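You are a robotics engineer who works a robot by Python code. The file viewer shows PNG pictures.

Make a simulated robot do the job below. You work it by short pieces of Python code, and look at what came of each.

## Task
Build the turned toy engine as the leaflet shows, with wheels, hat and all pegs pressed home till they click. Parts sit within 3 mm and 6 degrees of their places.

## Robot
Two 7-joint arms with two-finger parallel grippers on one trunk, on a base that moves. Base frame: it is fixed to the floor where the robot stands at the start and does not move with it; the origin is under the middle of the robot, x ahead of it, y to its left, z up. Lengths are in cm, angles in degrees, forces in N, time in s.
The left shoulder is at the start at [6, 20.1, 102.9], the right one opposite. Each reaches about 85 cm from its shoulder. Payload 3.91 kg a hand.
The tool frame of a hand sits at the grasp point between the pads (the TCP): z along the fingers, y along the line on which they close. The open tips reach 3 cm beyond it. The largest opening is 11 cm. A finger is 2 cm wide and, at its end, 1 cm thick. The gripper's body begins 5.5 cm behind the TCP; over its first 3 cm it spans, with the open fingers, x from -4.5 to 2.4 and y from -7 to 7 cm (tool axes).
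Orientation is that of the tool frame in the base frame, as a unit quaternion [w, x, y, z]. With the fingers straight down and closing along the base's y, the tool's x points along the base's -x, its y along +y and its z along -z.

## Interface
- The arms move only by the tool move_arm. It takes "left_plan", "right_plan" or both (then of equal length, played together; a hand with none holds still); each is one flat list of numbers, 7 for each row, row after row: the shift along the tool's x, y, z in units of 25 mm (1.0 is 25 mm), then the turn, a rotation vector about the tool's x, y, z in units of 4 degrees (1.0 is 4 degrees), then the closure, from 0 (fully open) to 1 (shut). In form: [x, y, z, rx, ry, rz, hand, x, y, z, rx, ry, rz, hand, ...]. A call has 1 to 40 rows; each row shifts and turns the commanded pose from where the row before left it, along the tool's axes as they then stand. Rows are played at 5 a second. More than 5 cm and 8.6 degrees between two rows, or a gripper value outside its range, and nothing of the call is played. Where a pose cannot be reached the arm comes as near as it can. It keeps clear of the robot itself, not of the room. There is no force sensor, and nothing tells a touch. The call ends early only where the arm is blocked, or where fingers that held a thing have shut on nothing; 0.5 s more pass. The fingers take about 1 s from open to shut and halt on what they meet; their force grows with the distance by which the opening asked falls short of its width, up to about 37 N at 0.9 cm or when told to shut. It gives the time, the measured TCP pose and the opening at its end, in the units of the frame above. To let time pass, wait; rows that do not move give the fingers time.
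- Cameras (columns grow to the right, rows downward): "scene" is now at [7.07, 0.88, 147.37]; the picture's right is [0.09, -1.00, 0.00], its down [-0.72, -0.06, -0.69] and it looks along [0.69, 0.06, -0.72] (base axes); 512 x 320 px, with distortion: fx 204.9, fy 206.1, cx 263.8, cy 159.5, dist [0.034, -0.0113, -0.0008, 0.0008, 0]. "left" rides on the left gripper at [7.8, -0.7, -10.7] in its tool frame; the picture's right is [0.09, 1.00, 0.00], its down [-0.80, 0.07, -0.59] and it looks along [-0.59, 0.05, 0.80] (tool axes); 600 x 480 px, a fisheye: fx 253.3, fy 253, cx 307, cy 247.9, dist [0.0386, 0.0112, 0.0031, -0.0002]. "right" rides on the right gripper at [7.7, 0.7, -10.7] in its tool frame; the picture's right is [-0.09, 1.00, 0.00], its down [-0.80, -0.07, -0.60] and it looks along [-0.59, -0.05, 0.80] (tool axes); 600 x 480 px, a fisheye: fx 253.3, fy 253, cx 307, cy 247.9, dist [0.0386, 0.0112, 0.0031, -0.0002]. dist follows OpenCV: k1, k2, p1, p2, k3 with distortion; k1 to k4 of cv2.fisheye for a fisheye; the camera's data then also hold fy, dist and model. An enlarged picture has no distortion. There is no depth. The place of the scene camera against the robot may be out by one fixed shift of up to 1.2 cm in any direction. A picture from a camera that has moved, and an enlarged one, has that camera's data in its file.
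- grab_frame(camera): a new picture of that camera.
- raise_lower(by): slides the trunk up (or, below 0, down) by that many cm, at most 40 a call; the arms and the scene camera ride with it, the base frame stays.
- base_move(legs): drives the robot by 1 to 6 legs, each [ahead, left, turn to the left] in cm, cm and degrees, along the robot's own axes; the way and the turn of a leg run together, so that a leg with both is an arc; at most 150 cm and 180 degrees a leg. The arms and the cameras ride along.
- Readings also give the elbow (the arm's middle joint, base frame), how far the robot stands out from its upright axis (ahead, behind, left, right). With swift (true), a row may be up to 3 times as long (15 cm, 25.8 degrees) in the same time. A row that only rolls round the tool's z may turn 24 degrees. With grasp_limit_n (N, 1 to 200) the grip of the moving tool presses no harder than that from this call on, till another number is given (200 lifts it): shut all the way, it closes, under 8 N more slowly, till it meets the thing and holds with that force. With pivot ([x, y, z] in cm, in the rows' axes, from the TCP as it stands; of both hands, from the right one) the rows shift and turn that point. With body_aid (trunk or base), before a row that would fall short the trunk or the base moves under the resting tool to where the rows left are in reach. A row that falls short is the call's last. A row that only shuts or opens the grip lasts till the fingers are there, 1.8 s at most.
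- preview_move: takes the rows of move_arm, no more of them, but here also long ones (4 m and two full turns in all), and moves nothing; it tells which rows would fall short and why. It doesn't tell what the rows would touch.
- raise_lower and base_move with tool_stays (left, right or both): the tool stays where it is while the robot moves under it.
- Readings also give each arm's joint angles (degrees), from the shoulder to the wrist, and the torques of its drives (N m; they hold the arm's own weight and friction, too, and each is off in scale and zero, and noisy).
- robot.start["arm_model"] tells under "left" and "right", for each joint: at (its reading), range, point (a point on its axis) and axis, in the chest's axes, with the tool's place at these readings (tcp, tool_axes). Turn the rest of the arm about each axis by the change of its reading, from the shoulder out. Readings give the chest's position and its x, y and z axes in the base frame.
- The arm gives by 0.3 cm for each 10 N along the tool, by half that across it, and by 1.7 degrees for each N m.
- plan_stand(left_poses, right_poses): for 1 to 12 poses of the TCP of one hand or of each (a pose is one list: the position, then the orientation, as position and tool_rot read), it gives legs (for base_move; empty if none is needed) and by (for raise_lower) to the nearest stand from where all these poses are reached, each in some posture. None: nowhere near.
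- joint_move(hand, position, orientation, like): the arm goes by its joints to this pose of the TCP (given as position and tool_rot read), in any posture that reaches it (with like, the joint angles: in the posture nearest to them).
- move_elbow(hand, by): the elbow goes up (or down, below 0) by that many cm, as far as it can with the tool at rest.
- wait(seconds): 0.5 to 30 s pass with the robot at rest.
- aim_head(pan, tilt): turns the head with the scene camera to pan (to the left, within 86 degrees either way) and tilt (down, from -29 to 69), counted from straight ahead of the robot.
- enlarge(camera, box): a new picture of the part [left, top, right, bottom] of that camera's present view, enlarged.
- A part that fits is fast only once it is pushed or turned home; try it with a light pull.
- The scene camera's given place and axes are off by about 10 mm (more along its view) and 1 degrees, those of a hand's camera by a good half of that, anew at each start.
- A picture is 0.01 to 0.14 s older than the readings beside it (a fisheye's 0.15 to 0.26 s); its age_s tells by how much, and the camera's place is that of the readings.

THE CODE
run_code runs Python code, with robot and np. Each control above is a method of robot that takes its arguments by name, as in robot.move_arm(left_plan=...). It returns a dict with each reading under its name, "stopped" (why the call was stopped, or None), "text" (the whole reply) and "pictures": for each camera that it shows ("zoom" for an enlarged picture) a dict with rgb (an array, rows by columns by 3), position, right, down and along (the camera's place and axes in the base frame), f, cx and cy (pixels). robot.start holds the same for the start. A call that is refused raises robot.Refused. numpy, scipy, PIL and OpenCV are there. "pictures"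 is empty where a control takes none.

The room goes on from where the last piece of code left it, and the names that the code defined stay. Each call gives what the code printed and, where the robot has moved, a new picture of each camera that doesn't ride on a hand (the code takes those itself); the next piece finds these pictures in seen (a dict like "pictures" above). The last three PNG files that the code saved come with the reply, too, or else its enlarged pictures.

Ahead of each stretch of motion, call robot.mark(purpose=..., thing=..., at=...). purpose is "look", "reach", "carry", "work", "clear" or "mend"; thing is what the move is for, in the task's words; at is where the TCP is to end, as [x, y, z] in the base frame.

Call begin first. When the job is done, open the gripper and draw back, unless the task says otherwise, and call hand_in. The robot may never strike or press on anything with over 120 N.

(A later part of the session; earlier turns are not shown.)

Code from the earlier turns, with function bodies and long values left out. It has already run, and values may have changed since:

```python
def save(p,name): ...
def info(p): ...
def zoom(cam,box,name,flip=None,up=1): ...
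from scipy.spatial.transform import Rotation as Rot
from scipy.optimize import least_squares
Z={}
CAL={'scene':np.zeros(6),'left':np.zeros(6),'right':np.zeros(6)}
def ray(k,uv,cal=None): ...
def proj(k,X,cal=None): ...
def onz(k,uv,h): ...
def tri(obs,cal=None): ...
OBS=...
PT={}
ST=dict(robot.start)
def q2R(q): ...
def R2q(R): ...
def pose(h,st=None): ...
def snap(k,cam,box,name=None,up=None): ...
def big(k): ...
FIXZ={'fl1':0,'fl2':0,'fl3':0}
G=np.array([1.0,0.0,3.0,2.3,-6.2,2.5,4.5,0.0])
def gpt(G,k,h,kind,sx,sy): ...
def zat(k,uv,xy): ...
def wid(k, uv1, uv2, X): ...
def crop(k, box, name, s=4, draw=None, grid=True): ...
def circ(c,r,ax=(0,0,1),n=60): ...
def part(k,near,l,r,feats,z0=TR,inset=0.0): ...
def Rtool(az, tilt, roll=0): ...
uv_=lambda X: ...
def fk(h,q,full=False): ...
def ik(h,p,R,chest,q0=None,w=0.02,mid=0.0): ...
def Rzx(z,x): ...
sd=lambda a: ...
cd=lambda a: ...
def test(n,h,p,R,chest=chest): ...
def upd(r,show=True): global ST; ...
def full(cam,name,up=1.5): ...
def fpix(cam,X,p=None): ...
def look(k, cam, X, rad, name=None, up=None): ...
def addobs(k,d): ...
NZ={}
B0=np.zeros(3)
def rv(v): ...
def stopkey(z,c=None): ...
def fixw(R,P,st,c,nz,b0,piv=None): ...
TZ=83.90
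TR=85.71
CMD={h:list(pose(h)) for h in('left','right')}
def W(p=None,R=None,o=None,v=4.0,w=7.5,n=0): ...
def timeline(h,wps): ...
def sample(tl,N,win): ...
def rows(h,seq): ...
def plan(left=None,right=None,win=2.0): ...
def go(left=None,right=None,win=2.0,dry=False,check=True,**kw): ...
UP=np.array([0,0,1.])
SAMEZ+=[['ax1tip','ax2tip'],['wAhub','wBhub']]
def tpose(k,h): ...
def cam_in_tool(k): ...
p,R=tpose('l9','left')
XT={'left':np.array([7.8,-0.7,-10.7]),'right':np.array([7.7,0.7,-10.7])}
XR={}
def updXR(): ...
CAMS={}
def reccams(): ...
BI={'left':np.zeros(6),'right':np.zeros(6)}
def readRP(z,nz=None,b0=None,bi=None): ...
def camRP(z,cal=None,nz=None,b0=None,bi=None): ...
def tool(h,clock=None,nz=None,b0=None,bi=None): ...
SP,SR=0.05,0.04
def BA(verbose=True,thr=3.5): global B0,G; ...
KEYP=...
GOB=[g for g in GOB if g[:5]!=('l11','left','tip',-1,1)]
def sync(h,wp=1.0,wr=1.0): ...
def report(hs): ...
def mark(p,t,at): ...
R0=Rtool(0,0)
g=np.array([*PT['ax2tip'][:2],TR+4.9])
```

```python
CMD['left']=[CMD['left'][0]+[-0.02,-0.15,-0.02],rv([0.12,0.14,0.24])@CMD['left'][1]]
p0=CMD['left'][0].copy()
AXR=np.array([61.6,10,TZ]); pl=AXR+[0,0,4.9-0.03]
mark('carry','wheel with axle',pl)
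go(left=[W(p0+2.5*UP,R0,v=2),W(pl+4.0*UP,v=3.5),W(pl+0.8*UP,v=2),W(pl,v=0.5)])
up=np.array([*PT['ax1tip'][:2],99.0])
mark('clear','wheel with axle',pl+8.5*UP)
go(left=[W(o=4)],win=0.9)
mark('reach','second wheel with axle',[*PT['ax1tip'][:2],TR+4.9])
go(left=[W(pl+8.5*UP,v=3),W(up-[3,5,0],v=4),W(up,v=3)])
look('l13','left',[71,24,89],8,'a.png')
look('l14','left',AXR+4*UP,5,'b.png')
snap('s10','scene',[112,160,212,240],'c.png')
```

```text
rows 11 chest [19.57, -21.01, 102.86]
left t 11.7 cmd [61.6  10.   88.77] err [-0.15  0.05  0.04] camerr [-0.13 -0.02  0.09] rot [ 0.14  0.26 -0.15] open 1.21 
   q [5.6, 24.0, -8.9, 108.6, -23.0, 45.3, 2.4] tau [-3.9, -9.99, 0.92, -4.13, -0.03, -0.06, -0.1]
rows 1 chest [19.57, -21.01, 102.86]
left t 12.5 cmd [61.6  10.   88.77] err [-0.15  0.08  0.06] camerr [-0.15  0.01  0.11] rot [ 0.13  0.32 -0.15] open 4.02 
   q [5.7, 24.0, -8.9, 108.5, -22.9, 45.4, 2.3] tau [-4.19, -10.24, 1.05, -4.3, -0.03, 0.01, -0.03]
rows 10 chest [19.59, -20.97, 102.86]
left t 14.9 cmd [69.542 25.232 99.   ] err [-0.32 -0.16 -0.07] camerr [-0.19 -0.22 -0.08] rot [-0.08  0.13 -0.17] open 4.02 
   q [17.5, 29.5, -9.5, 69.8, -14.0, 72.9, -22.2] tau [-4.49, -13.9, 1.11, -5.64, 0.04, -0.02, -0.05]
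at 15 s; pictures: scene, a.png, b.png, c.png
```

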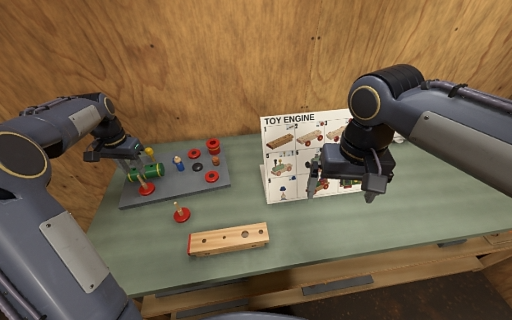

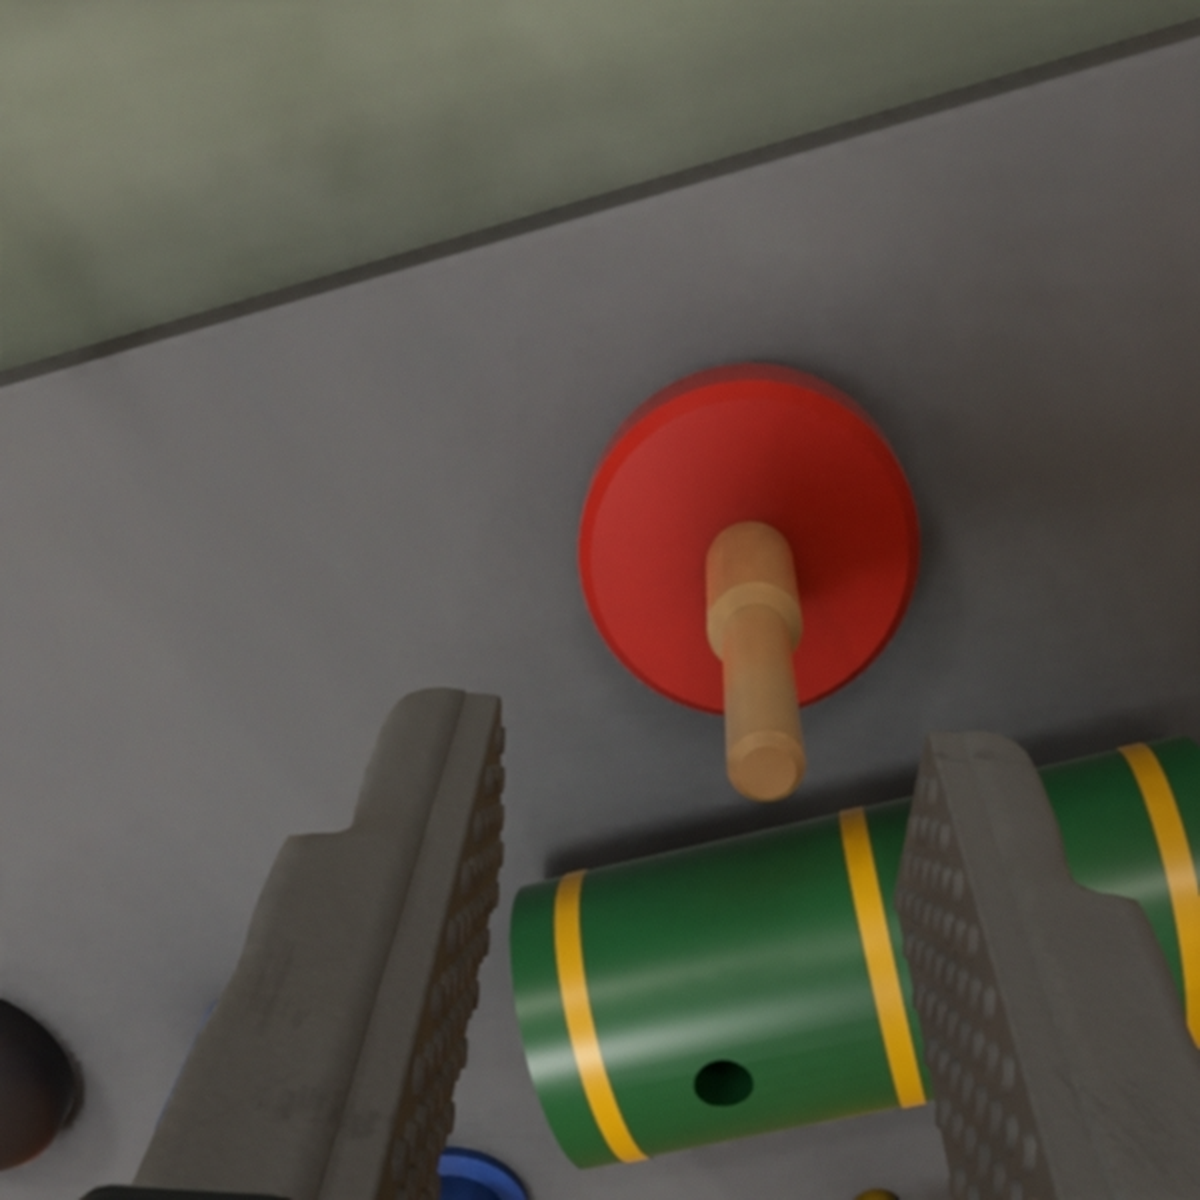

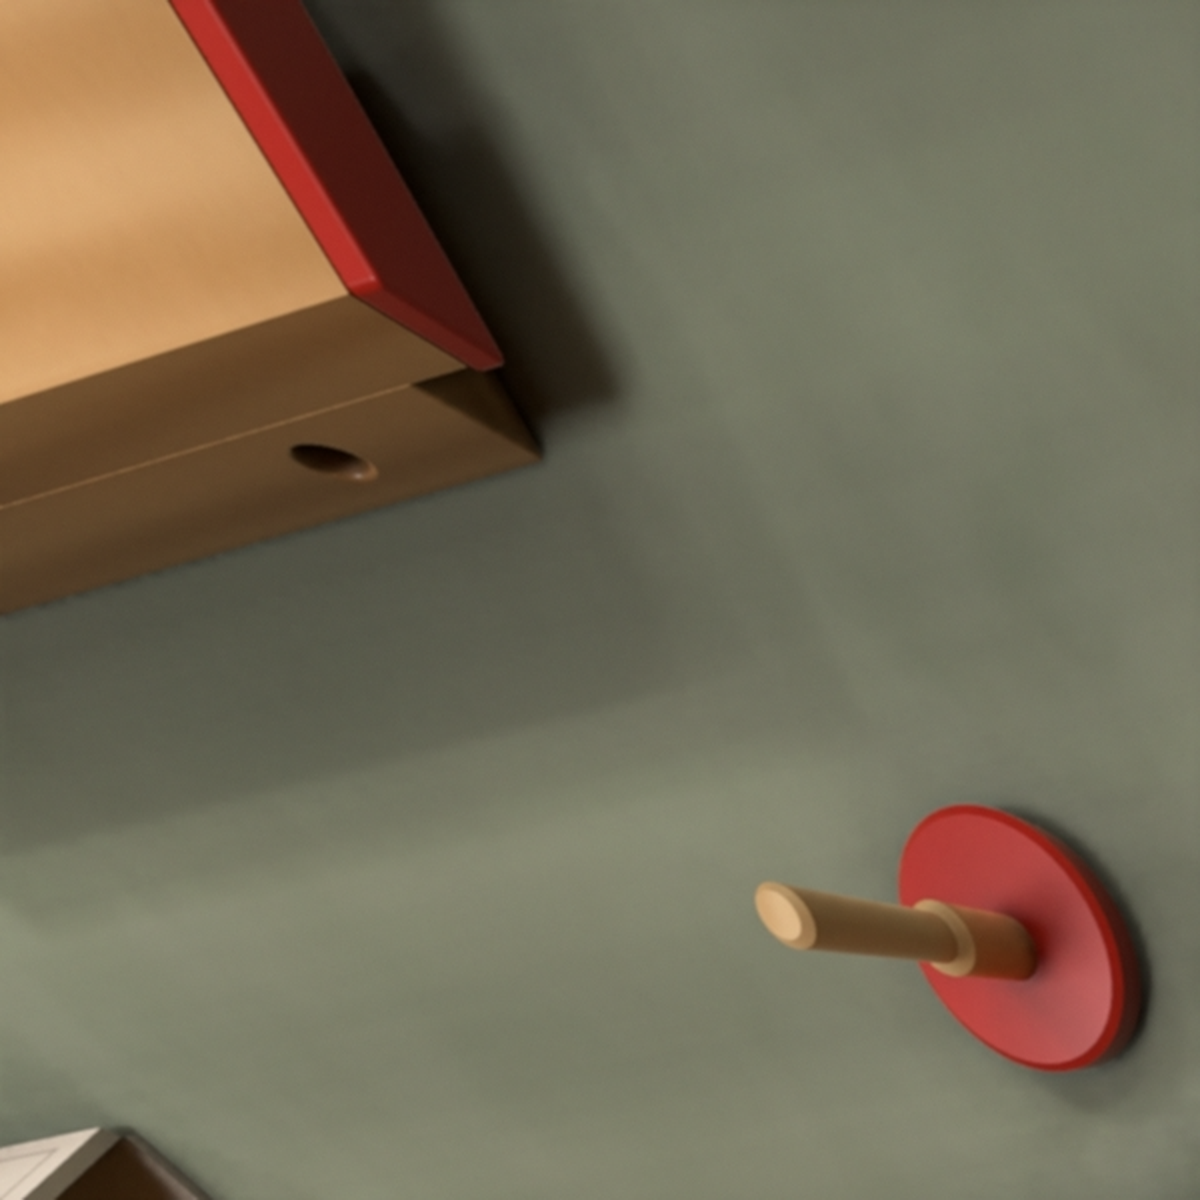

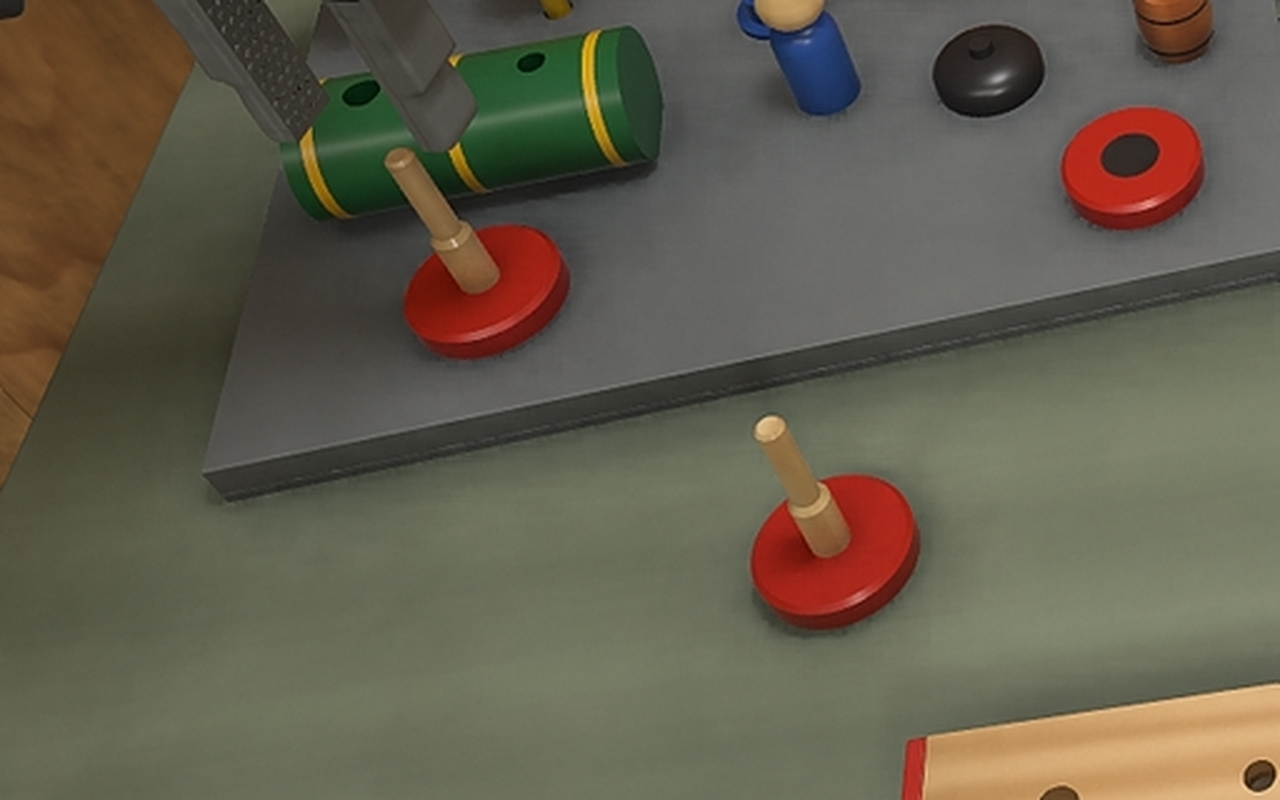

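```python
addobs('l13',{'ax1tip':(766,771),'b_h2':(723.5,1083)})
addobs('l14',{'axR':(780.5,914),'c_ff':(349,293)})
addobs('s10',{'axR':(769.5,427),'ax1tip':(399,157),'b_h1':(361,93),'b_h2':(530.5,62.5),'wBhub':(1129.5,155),'knob':(980.5,45),'tray_tl':(202,473),'tray_bl':(226,502),'c_ff':(927,736),'h_dome':(1260,776)})
GOB+=[('l13','left','tip',1,-1,(500,697)),('l13','left','tip',1,1,(929,733)),('l12','left','tip',1,-1,(520,342)),('l12','left','tip',1,1,(657,354))]
BA(['ax1tip','axR','ax_f','ax_r','b_fn']); print(tool('left')[0],CMD['left'][0]); print(np.linalg.norm(PT['ax_f']-PT['ax_r']))
print({a:b for a,b in info(Z['s10']).items() if a not in('st','_R')})
```

```text
cost 113.0 n 523 params 224
scene [-0.05  -0.916  1.553  0.705  0.237  0.283] sd [0.075 0.104 0.106 0.083 0.05  0.047]
left [-0.09   0.206  0.687 -0.158  0.478  0.066] sd [0.009 0.044 0.056 0.082 0.042 0.039]
right [-0.231  0.124 -0.224 -0.196  0.224 -0.156] sd [0.01  0.045 0.056 0.084 0.046 0.043]
G [ 0.961  0.079  2.988  2.32  -6.385  2.529  4.608  0.002] B0 [ 0.072  0.038 -0.006] BI {'left': array([-0.179, -0.101,  0.013,  0.013,  0.052, -0.047]), 'right': array([0.101, 0.01 , 0.08 , 0.023, 0.03 , 0.008])}
('left', 0.0) [ 0.004  0.021 -0.063 -0.022 -0.007 -0.009] [ 0.013  0.047 -0.013]
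('left', 2.3) [-0.039  0.033  0.096  0.082  0.007  0.043] [-0.012  0.021  0.062]
('left', 5.3) [ 0.158  0.088 -0.01   0.01  -0.02  -0.008] [ 0.231  0.004 -0.037]
('left', 9.2) [ 0.009 -0.05   0.003 -0.005 -0.001 -0.004] [-0.011  0.062 -0.004]
('left', 14.9) [-0.287 -0.322 -0.006 -0.044  0.047 -0.022] [-0.137 -0.452 -0.016]
('right', 0.0) [ 0.026  0.002  0.045  0.048 -0.023 -0.02 ] [-0.     0.009 -0.021]
('right', 2.3) [-0.003  0.    -0.023 -0.006  0.002  0.023] [ 0.007 -0.     0.023]
('scene', 0.0) [-0.028 -0.022  0.033  0.014  0.042  0.019] 
('scene', 2.3) [-0.01   0.032 -0.018 -0.026 -0.04   0.003] 
('scene', 5.3) [ 0.026 -0.001 -0.019  0.02   0.01  -0.022] 
('scene', 14.9) [ 0.013 -0.008  0.004 -0.008 -0.013 -0.001] 
ax_f [49.724 -1.772 85.034] [0.08  0.062 0.09 ]
ax_r [ 52.942 -15.015  85.035] [0.082 0.063 0.09 ]
b_fn [48.977  1.282 83.852] [0.079 0.064 0.089]
ax1tip [69.719 25.428 93.851] [0.089 0.08  0.094]
axR [61.568 10.172 91.929] [0.082 0.072 0.093]
[69.066 24.69  98.927] [69.542 25.232 99.   ]
13.627894642112071
{'position': array([ 26.6 , -20.12, 147.36]), 'right': array([ 0.083, -0.997,  0.001]), 'down': array([-0.719, -0.06 , -0.693]), 'along': array([ 0.691,  0.057, -0.721]), 'f': 828.7, 'cx': 663.2, 'cy': -2.1, 'age_s': 0.019, 'cam': 'scene', 'up': 2.5}
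at 15 s; pictures: none, as the robot has not moved
```

```python
r=robot.grab_frame(camera='left'); print({k:v for k,v in r.items() if k!='pictures'})
look('l13b','left',[71,24,89],8,'a.png')
for k in('l13','l14','l13b','l8','l9','l11'): print(k,{a:b for a,b in info(Z[k]).items() if a not in('st','_R')})
print(seen['scene']['position'])
r=robot.preview_move(left_plan=[0,0,0,0,0,0,1-4/11]); print({k:v for k,v in r.items() if k!='pictures'})
```

```text
{'stopped': None, 'text': 'taken', 'taken': ''}
l13 {'position': array([ 61.77,  24.45, 109.65]), 'right': array([-0.085,  0.996, -0.   ]), 'down': array([0.803, 0.069, 0.592]), 'along': array([ 0.59 ,  0.05 , -0.806]), 'f': 741.2, 'cx': 354.3, 'cy': 503.9, 'age_s': 0.236, 'cam': 'left', 'up': 2}
l14 {'position': array([ 61.77,  24.45, 109.65]), 'right': array([-0.085,  0.996, -0.   ]), 'down': array([0.803, 0.069, 0.592]), 'along': array([ 0.59 ,  0.05 , -0.806]), 'f': 363.1, 'cx': 778.5, 'cy': 778.5, 'age_s': 0.236, 'cam': 'left', 'up': 2}
l13b {'position': array([ 61.77,  24.45, 109.65]), 'right': array([-0.085,  0.996, -0.   ]), 'down': array([0.803, 0.069, 0.592]), 'along': array([ 0.59 ,  0.05 , -0.806]), 'f': 742.6, 'cx': 354.9, 'cy': 505.8, 'age_s': 0.236, 'cam': 'left', 'up': 2}
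l8 {'position': array([ 64.91,  16.77, 110.27]), 'right': array([-0.083,  0.997, -0.002]), 'down': array([0.8  , 0.068, 0.597]), 'along': array([ 0.595,  0.048, -0.802]), 'f': 634.4, 'cx': 141.9, 'cy': 604.7, 'age_s': 0.23, 'cam': 'left', 'up': 2}
l9 {'position': array([ 64.91,  16.77, 110.27]), 'right': array([-0.083,  0.997, -0.002]), 'down': array([0.8  , 0.068, 0.597]), 'along': array([ 0.595,  0.048, -0.802]), 'f': 753.3, 'cx': 532.6, 'cy': 277.5, 'age_s': 0.23, 'cam': 'left', 'up': 2}
l11 {'position': array([ 64.91,  16.77, 110.27]), 'right': array([-0.083,  0.997, -0.002]), 'down': array([0.8  , 0.068, 0.597]), 'along': array([ 0.595,  0.048, -0.802]), 'f': 999.6, 'cx': 275.9, 'cy': 333.8, 'age_s': 0.23, 'cam': 'left', 'up': 2}
[ 26.6  -20.12 147.36]
{'stopped': None, 'text': 'every row is in reach', 'every row is in reach': ''}
at 15 s; pictures: scene, a.png
```

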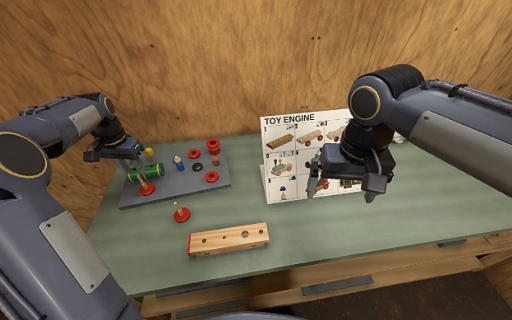

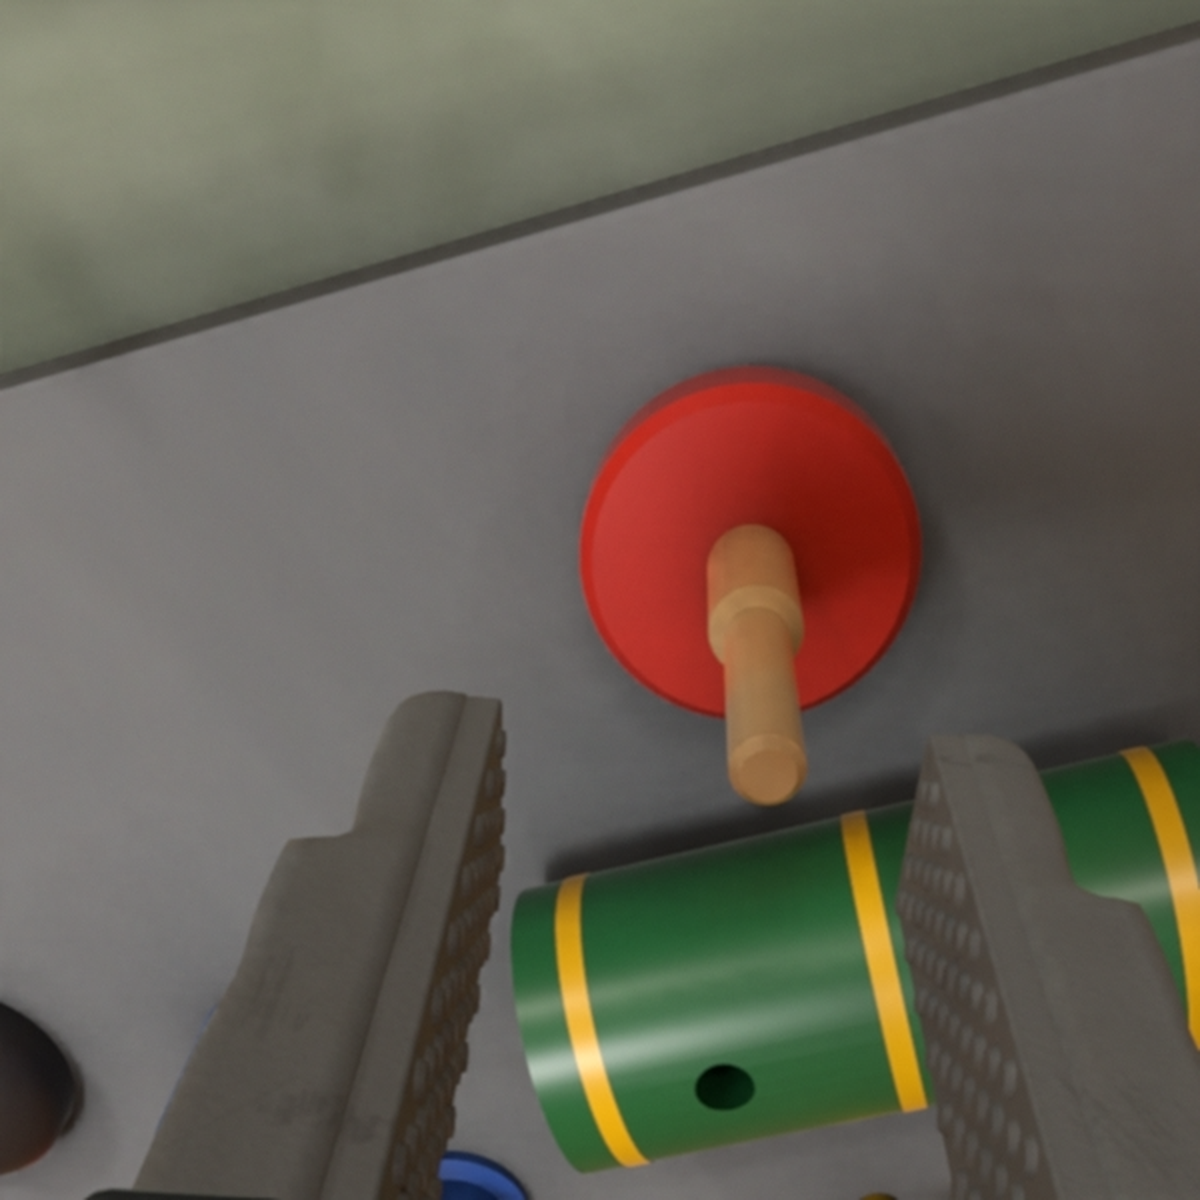

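```python
def settle(t=0.5,hs=('left',)):
    upd(robot.wait(seconds=t),False); report(hs)
settle()
look('l13b','left',[71,24,89],8,'a.png')
look('l14b','left',AXR+4*UP,5,'b.png')
print(proj('l13b',PT['ax1tip']))
```

```text
left t 15.4 cmd [69.542 25.232 99.   ] err [-0.35 -0.13 -0.05] camerr [-0.18 -0.24 -0.05] rot [ 0.06  0.06 -0.14] open 4.02 
   q [17.4, 29.4, -9.5, 69.9, -14.1, 72.7, -22.1] tau [-4.71, -14.16, 0.49, -5.55, -0.07, -0.02, -0.03]
[739.703 747.665]
at 15 s; pictures: scene, a.png, b.png
```

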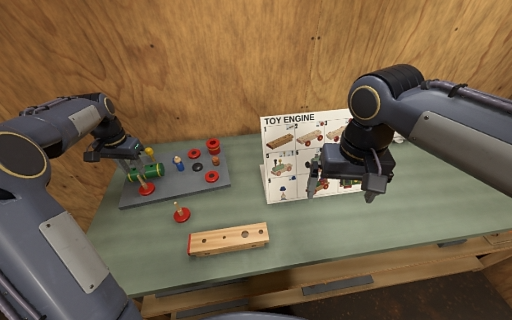

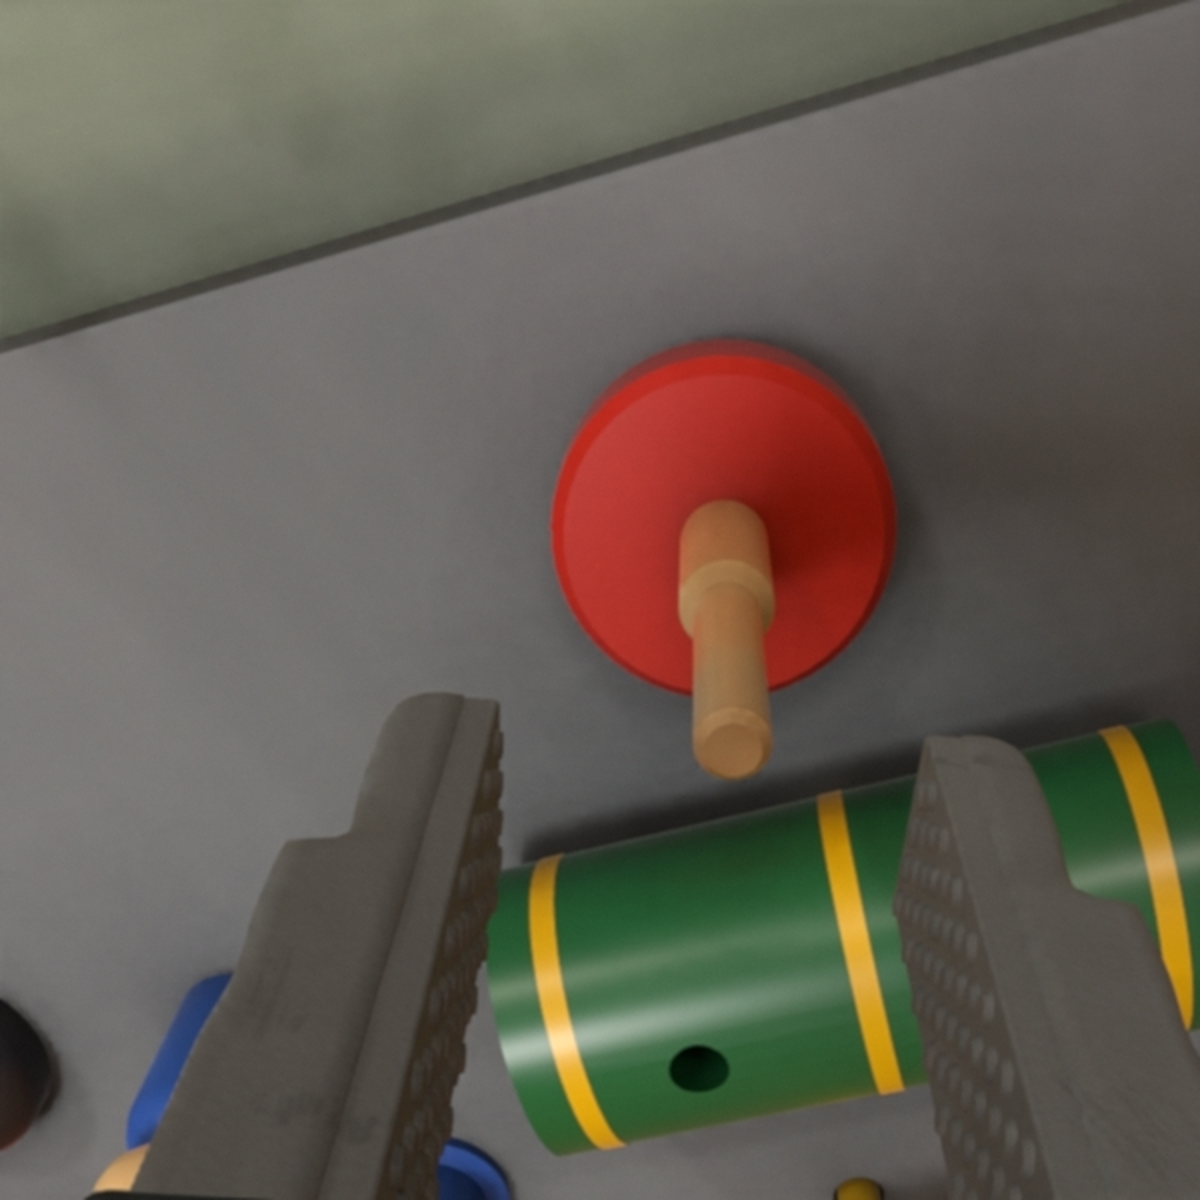

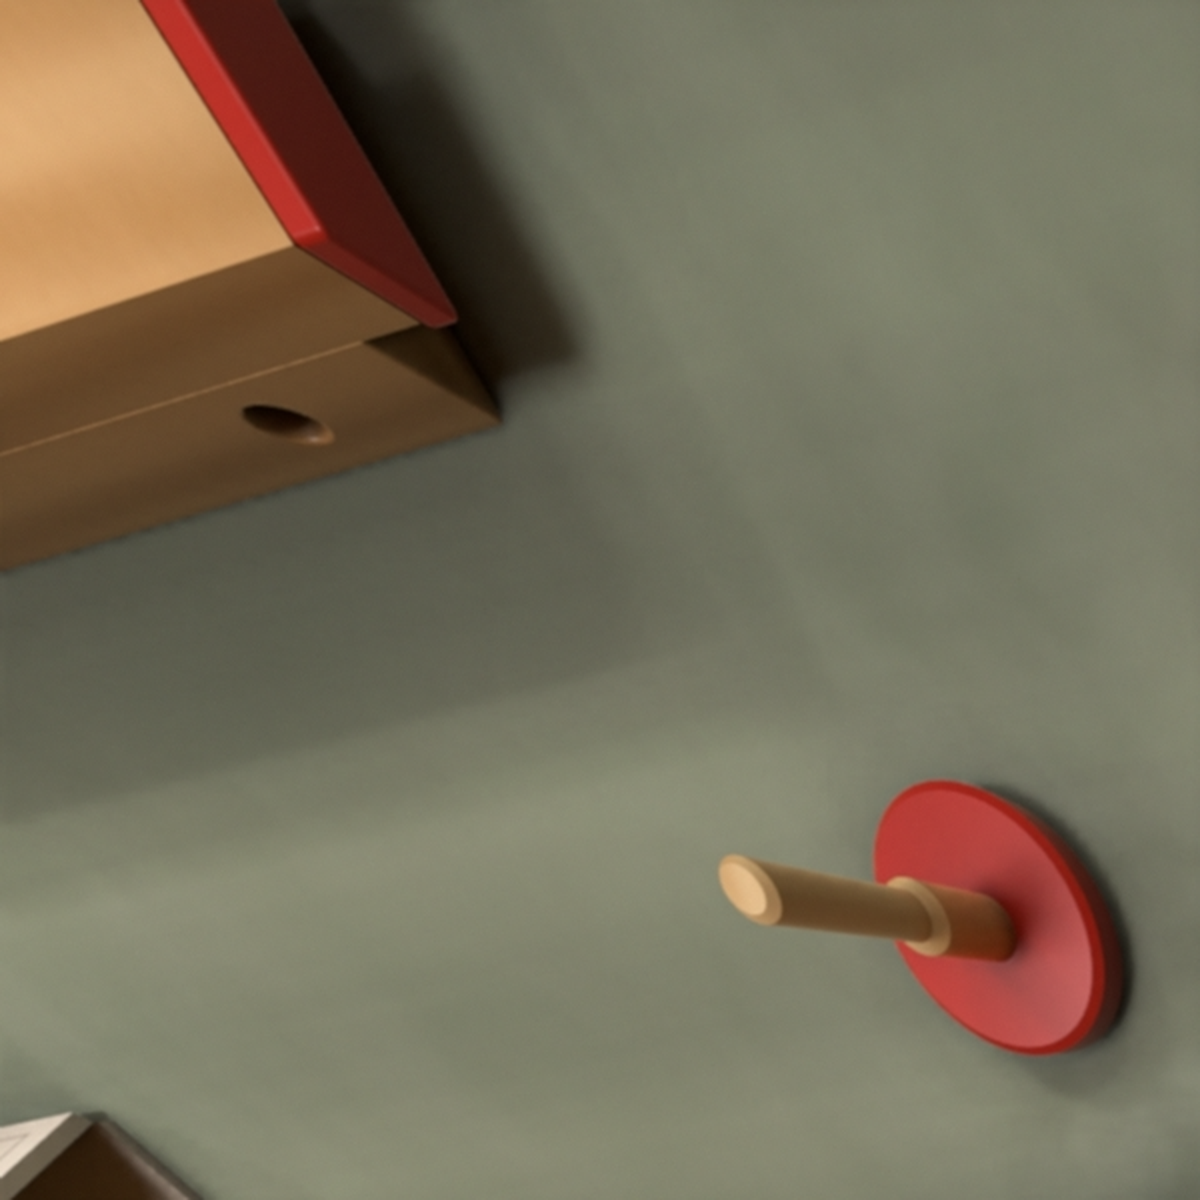

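```python
import inspect
LAG={('left',2.3):3,('right',2.3):3,('left',5.3):8,('left',14.9):10}
def BA(verbose=True,thr=3.5,last=6):
    global G,B0
    updXR()
    names=[n for n in OBS if len(OBS[n])>1]
    for n in names:
        if n not in PT: PT[n]=tri(OBS[n])[0]
    keys=sorted({stopkey(Z[k]) for n in names for k in OBS[n]}|{stopkey(Z[g[0]],g[1]) for g in GOB}|{stopkey(Z[g[0]]) for g in GOB})
    ng=len(G); o1=18+ng; o2=o1+15; o3=o2+6*len(keys)
    x0=np.concatenate([CAL['scene'],CAL['left'],CAL['right'],G,B0,BI['left'],BI['right']]+[NZ.get(k,np.zeros(6)) for k in keys]+[PT[n] for n in names])
    L=[(i,k,uv) for i,n in enumerate(names) for k,uv in OBS[n].items()]
    allk=[l[1] for l in L]+[g[0] for g in GOB]
    rep={}
    for k in allk: rep.setdefault(stopkey(Z[k]),k)
    rk=list(rep); ci=np.array([rk.index(stopkey(Z[k])) for k in allk]); K=np.array([[Z[k][a] for a in('f','cx','cy','up')] for k in allk])
    UV=np.array([l[2] for l in L]+[g[5] for g in GOB],float); Wt=np.array([1.3]*len(L)+[2.0]*len(GOB))[:,None]; pi=np.array([l[0] for l in L])
    ix={n:i for i,n in enumerate(names)}
    hk=[k for k in keys if k[0]!='scene']; lw=np.array([LAG.get(k,1) for k in keys])[:,None]; hw=np.array([LAG.get(k,1) for k in hk])[:,None]
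    def res(x,raw=False):
        cal={'scene':x[:6],'left':x[6:12],'right':x[12:18]}; g=x[18:o1]; b0=x[o1:o1+3]; bi={'left':x[o1+3:o1+9],'right':x[o1+9:o2]}
        N=x[o2:o3].reshape(-1,6); nz=dict(zip(keys,N)); P=x[o3:].reshape(-1,3)
        RP=[camRP(Z[rep[k]],cal,nz,b0,bi) for k in rk]; Rs=np.array([a[0] for a in RP]); Ps=np.array([a[1] for a in RP])
        GP=[]; tp={k:tool(k[0],k[1],nz,b0,bi) for k in hk}
        for k,h,kind,sx,sy,uv in GOB:
            st=Z[k]['st']; p,R=tp[(h,st['clock'])]; o=st[h+'_opening']; o=11.0 if o>10.9 else o
            t=[g[7]+sx*g[0],sy*(o/2+g[1]),g[2]] if kind=='tip' else [g[3],sy*(g[5] if kind=='si' else g[6]),g[4]]
            GP.append(p+R@t)
        X=np.vstack([P[pi],GP]); c=np.einsum('ni,nij->nj',X-Ps[ci],Rs[ci])
        e=(K[:,:1]*c[:,:2]/c[:,2:]+K[:,1:3]+0.5)*K[:,3:]-UV
        te=np.array([tp[k][0]-CAMS[k]['st'][k[0]+'_position']-bi[k[0]][3:] for k in hk])
        if raw: return e,te
        r=[(e/Wt).ravel(),[(P[ix[n],2]-FIXZ[n])/0.1 for n in FIXZ],np.ravel(te/hw)/0.06,x[o1+3:o2]/0.1]
        for s in SAMEZ:
            zz=P[[ix[n] for n in s],2]; r.append((zz-zz.mean())/0.01)
        r+=[x[:18]/([1.5]*3+[1]*3+[0.6]*12),[(g[0]-1)/0.2,g[1]/0.1,(g[2]-3)/0.05,g[7]/0.03],b0/0.3,(N/lw/([SP]*3+[SR]*3)).ravel()]
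        return np.concatenate(r)
    s=least_squares(res,x0,loss='soft_l1',f_scale=2.0,max_nfev=15,x_scale='jac'); x=s.x
    CAL['scene'],CAL['left'],CAL['right']=x[:6].copy(),x[6:12].copy(),x[12:18].copy(); G=x[18:o1].copy(); B0=x[o1:o1+3].copy()
    BI['left'],BI['right']=x[o1+3:o1+9].copy(),x[o1+9:o2].copy()
    NZ.update(zip(keys,x[o2:o3].reshape(-1,6).copy()))
    for n,X in zip(names,x[o3:].reshape(-1,3)): PT[n]=X.copy()
    sd_=np.sqrt(np.diag(np.linalg.pinv(s.jac.T@s.jac)))
    print('cost',round(s.cost,1),'n',len(s.fun),'params',len(x))
    for i,c in enumerate(CAL): print(c,CAL[c],'sd',sd_[6*i:6*i+6])
    print('G',G,'B0',B0,'BI',BI)
    E,TE=res(x,True)
    for l,e in zip([(names[l[0]],l[1]) for l in L]+[g[:5] for g in GOB],E):
        if np.linalg.norm(e)>thr: print('  big',l,e)
    if verbose:
        for k in sorted(keys,key=lambda k:k[1])[-last:]: print(k,NZ[k],TE[hk.index(k)] if k in hk else '')
        for n in names:
            if verbose is True or n in verbose: print(n,PT[n],sd_[o3+3*ix[n]:o3+3*ix[n]+3])
addobs('l13b',{'ax1tip':(733,749),'b_h2':(699,1068.5)})
addobs('l14b',{'axR':(744,888),'c_ff':(294,244)})
BA(['ax1tip','axR','ax_f','ax_r','b_fn'],last=20); print(tool('left')[0],CMD['left'][0]); print(np.linalg.norm(PT['ax_f']-PT['ax_r']))
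```

```text
cost 60.3 n 540 params 230
scene [-0.066 -0.935  1.598  0.653  0.252  0.271] sd [0.078 0.109 0.109 0.091 0.052 0.051]
left [-0.084  0.21   0.696 -0.145  0.444  0.075] sd [0.01  0.045 0.056 0.089 0.045 0.04 ]
right [-0.226  0.129 -0.212 -0.167  0.194 -0.144] sd [0.011 0.045 0.056 0.089 0.05  0.046]
G [ 0.961  0.077  2.99   2.322 -6.385  2.524  4.599  0.002] B0 [ 0.084 -0.011  0.014] BI {'left': array([-0.192, -0.109, -0.011,  0.032,  0.028, -0.057]), 'right': array([0.09 , 0.039, 0.11 , 0.017, 0.03 , 0.005])}
  big ('s6', 'left', 'tip', -1, 1) [-3.317  1.22 ]
('left', 0.0) [ 0.004  0.008 -0.041 -0.025  0.009 -0.008] [-0.017  0.015 -0.006]
('right', 0.0) [ 0.021  0.01   0.03   0.03  -0.02  -0.015] [ 0.005  0.007 -0.003]
('scene', 0.0) [-0.023 -0.018  0.031  0.011  0.034  0.017] 
('left', 2.3) [-0.053 -0.001  0.129  0.098  0.054  0.081] [-0.066  0.011  0.075]
('right', 2.3) [ 0.001  0.001 -0.038 -0.027 -0.002  0.102] [0.007 0.036 0.042]
('scene', 2.3) [-0.007  0.026 -0.016 -0.023 -0.035  0.005] 
('left', 5.3) [ 0.157  0.097 -0.054 -0.082  0.018  0.042] [ 0.191  0.019 -0.101]
('scene', 5.3) [ 0.023  0.003 -0.02   0.019  0.009 -0.021] 
('left', 9.2) [ 0.021 -0.05   0.009 -0.005 -0.003 -0.004] [-0.03   0.077 -0.012]
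('left', 14.9) [-0.305 -0.405  0.031 -0.025  0.184  0.001] [-0.212 -0.512 -0.01 ]
('scene', 14.9) [ 0.009 -0.011  0.006 -0.007 -0.01  -0.002] 
('left', 15.4) [-0.062  0.016  0.014 -0.004  0.007  0.001] [ 0.075 -0.08  -0.008]
ax_f [49.678 -1.807 85.084] [0.083 0.064 0.093]
ax_r [ 52.892 -15.03   85.085] [0.086 0.069 0.093]
b_fn [48.931  1.241 83.902] [0.082 0.065 0.093]
ax1tip [69.66  25.354 93.848] [0.09  0.075 0.101]
axR [61.498 10.11  91.971] [0.082 0.072 0.095]
[69.288 24.998 98.936] [69.542 25.232 99.   ]
13.60792720619011
at 15 s; pictures: none, as the robot has not moved
```

```python
CMD['left'][0]=CMD['left'][0]+[-0.13,-0.1,0.02]
g=np.array([*PT['ax1tip'][:2],TR+4.9])
mark('reach','second wheel with axle',g)
go(left=[W(g,R0,3.6,v=2.5)])
go(left=[W(o=0)],win=0.9)
look('l15','left',g,5,'a.png')
AXF=np.array([PT['axR'][0]-13.6,PT['axR'][1],TZ]); pl=AXF+[0,0,4.9-0.03]
mark('carry','second wheel with axle',pl)
go(left=[W(g+2.5*UP,R0,v=2),W(g+[-14,-6,2.5]),W(pl+3.0*UP,v=3.5),W(pl+0.8*UP,v=2),W(pl+0.05*UP,v=0.5)])
settle()
look('l16','left',pl,5,'b.png')
look('l17','left',[56,4,87],10,'c.png')
```

```text
rows 6 chest [19.59, -20.97, 102.86]
left t 17.0 cmd [69.66  25.354 90.61 ] err [0.08 0.26 0.04] camerr [ 0.05  0.24 -0.01] rot [ 0.06  0.16 -0.2 ] open 3.72 
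   q [20.8, 36.1, -9.8, 73.7, -13.5, 61.6, -22.6] tau [-4.82, -15.06, 0.9, -5.63, 0.01, 0.03, -0.06]
rows 1 chest [19.59, -20.98, 102.86]
left t 19.1 cmd [69.66  25.354 90.61 ] err [0.06 0.24 0.05] camerr [ 0.11  0.11 -0.09] rot [ 0.08  0.2  -0.19] open 1.2 
   q [20.7, 36.1, -9.9, 73.8, -13.6, 61.6, -22.5] tau [-4.65, -14.31, 0.91, -5.51, -0.01, 0.07, -0.09]
rows 14 chest [19.56, -20.97, 102.91]
left t 22.4 cmd [47.898 10.11  88.82 ] err [-0.03  0.17 -0.02] camerr [ 0.03  0.2  -0.05] rot [ 0.09  0.16 -0.21] open 1.2 
   q [10.0, 6.0, -11.0, 133.5, -30.1, 37.3, 2.9] tau [-1.79, -5.86, 0.47, -3.51, -0.05, 0.0, -0.05]
left t 22.9 cmd [47.898 10.11  88.82 ] err [-0.03  0.16 -0.02] camerr [ 0.03  0.2  -0.05] rot [ 0.08  0.16 -0.21] open 1.2 
   q [10.0, 6.0, -11.0, 133.5, -30.1, 37.3, 2.9] tau [-2.0, -5.74, 0.36, -3.63, -0.06, 0.05, -0.03]
at 23 s; pictures: scene, a.png, b.png, c.png
```

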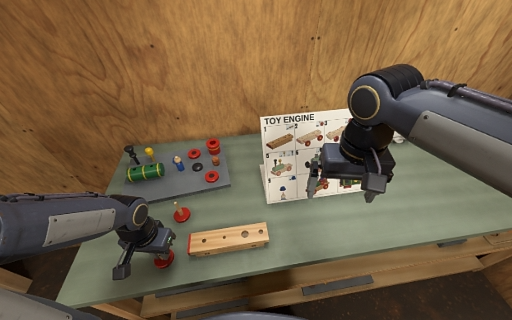

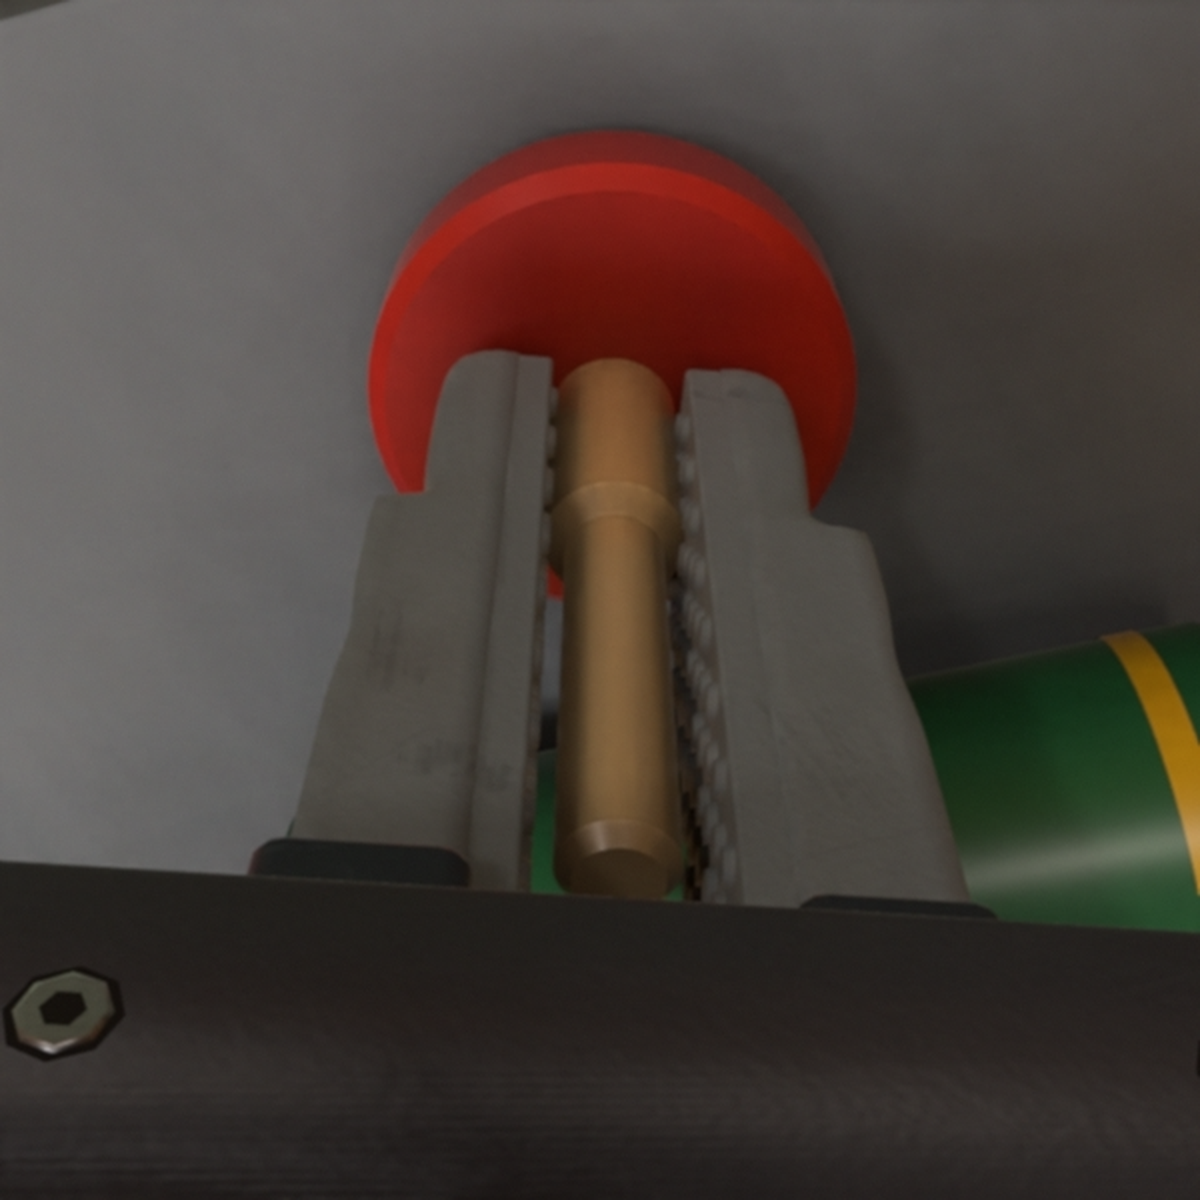

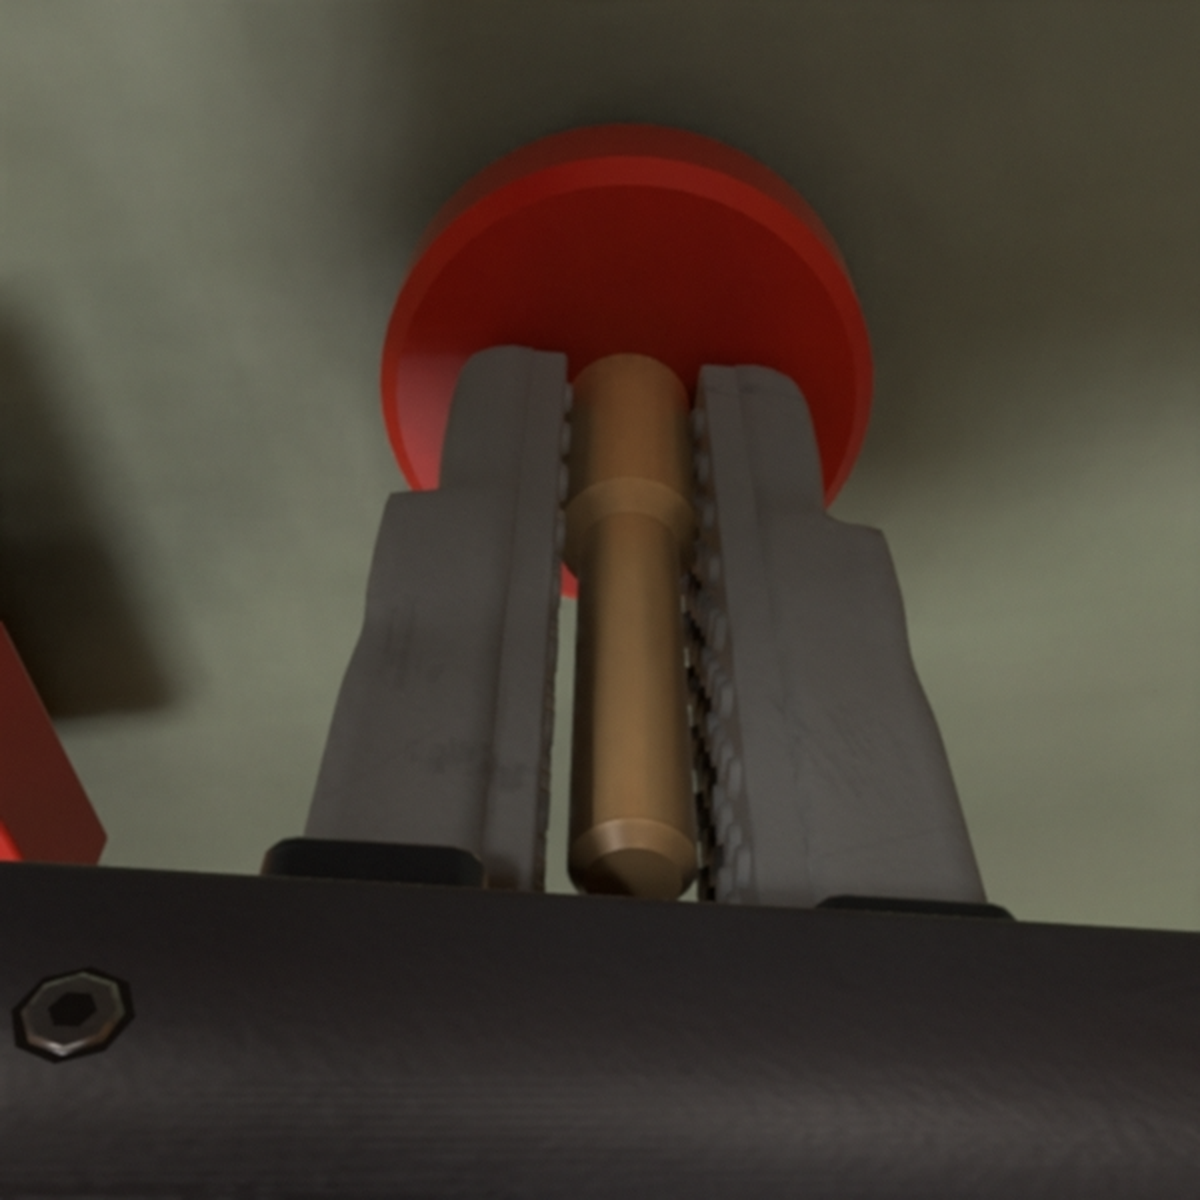

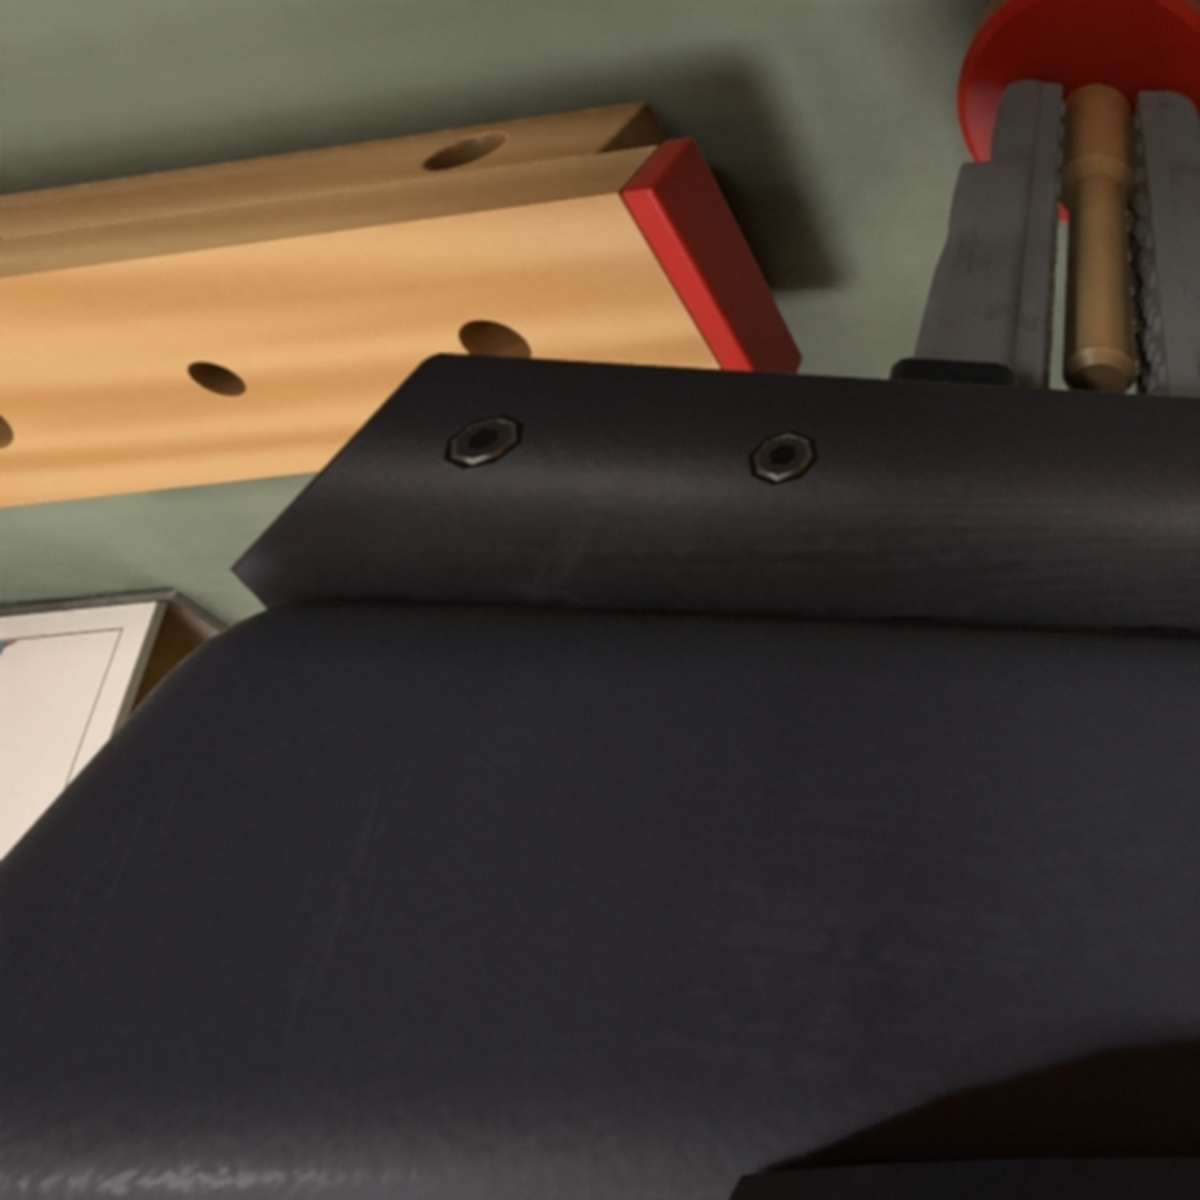

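```python
CMD['left'][0]=CMD['left'][0]+[0.06,0.14,-0.01]
addobs('l17',{'c_fn':(621,191),'h_dome':(217,379),'b_fn':(645,101),'ax_f':(466,152)})
GOB+=[('l17','left','so',1,-1,(484,440)),('l17','left','si',1,-1,(783,456.5))]
BA(['axR','b_fn'],last=2)
X=onz('l16',(633,881),PT['axR'][2]+0.05); print(X,np.linalg.norm((X-PT['axR'])[:2]),tool('left')[0])
look('s11','scene',[55,10,86],10,'a.png')
c=np.array([X[0],X[1],TZ+0.05])
crop('l16',(350,100,900,650),'b.png',2,[circ(c+1.4*UP,2.4),circ(c+1.2*UP,2.6),circ(c+1.4*UP,0.65)])
```

```text
cost 63.7 n 561 params 236
scene [-0.065 -0.972  1.591  0.596  0.255  0.289] sd [0.078 0.105 0.107 0.083 0.052 0.05 ]
left [-0.083  0.223  0.697 -0.086  0.453  0.088] sd [0.01  0.044 0.055 0.082 0.045 0.039]
right [-0.224  0.144 -0.211 -0.115  0.188 -0.142] sd [0.011 0.045 0.056 0.084 0.05  0.046]
G [ 0.96   0.078  2.99   2.314 -6.388  2.524  4.599  0.002] B0 [0.074 0.019 0.   ] BI {'left': array([-0.188, -0.119, -0.01 ,  0.046,  0.035, -0.064]), 'right': array([0.087, 0.032, 0.114, 0.005, 0.037, 0.008])}
  big ('s6', 'left', 'tip', -1, 1) [-3.336  1.251]
('left', 15.4) [-0.075  0.028  0.     0.001  0.009 -0.002] [ 0.05  -0.082 -0.014]
('left', 22.9) [ 0.009 -0.027  0.015  0.003  0.004  0.006] [ 0.054 -0.    -0.014]
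b_fn [48.901  1.253 83.888] [0.079 0.063 0.09 ]
axR [61.478 10.114 91.957] [0.081 0.071 0.093]
[47.923 10.281 92.007] 13.55629838255023 [47.94  10.274 88.782]
at 23 s; pictures: a.png, b.png
```

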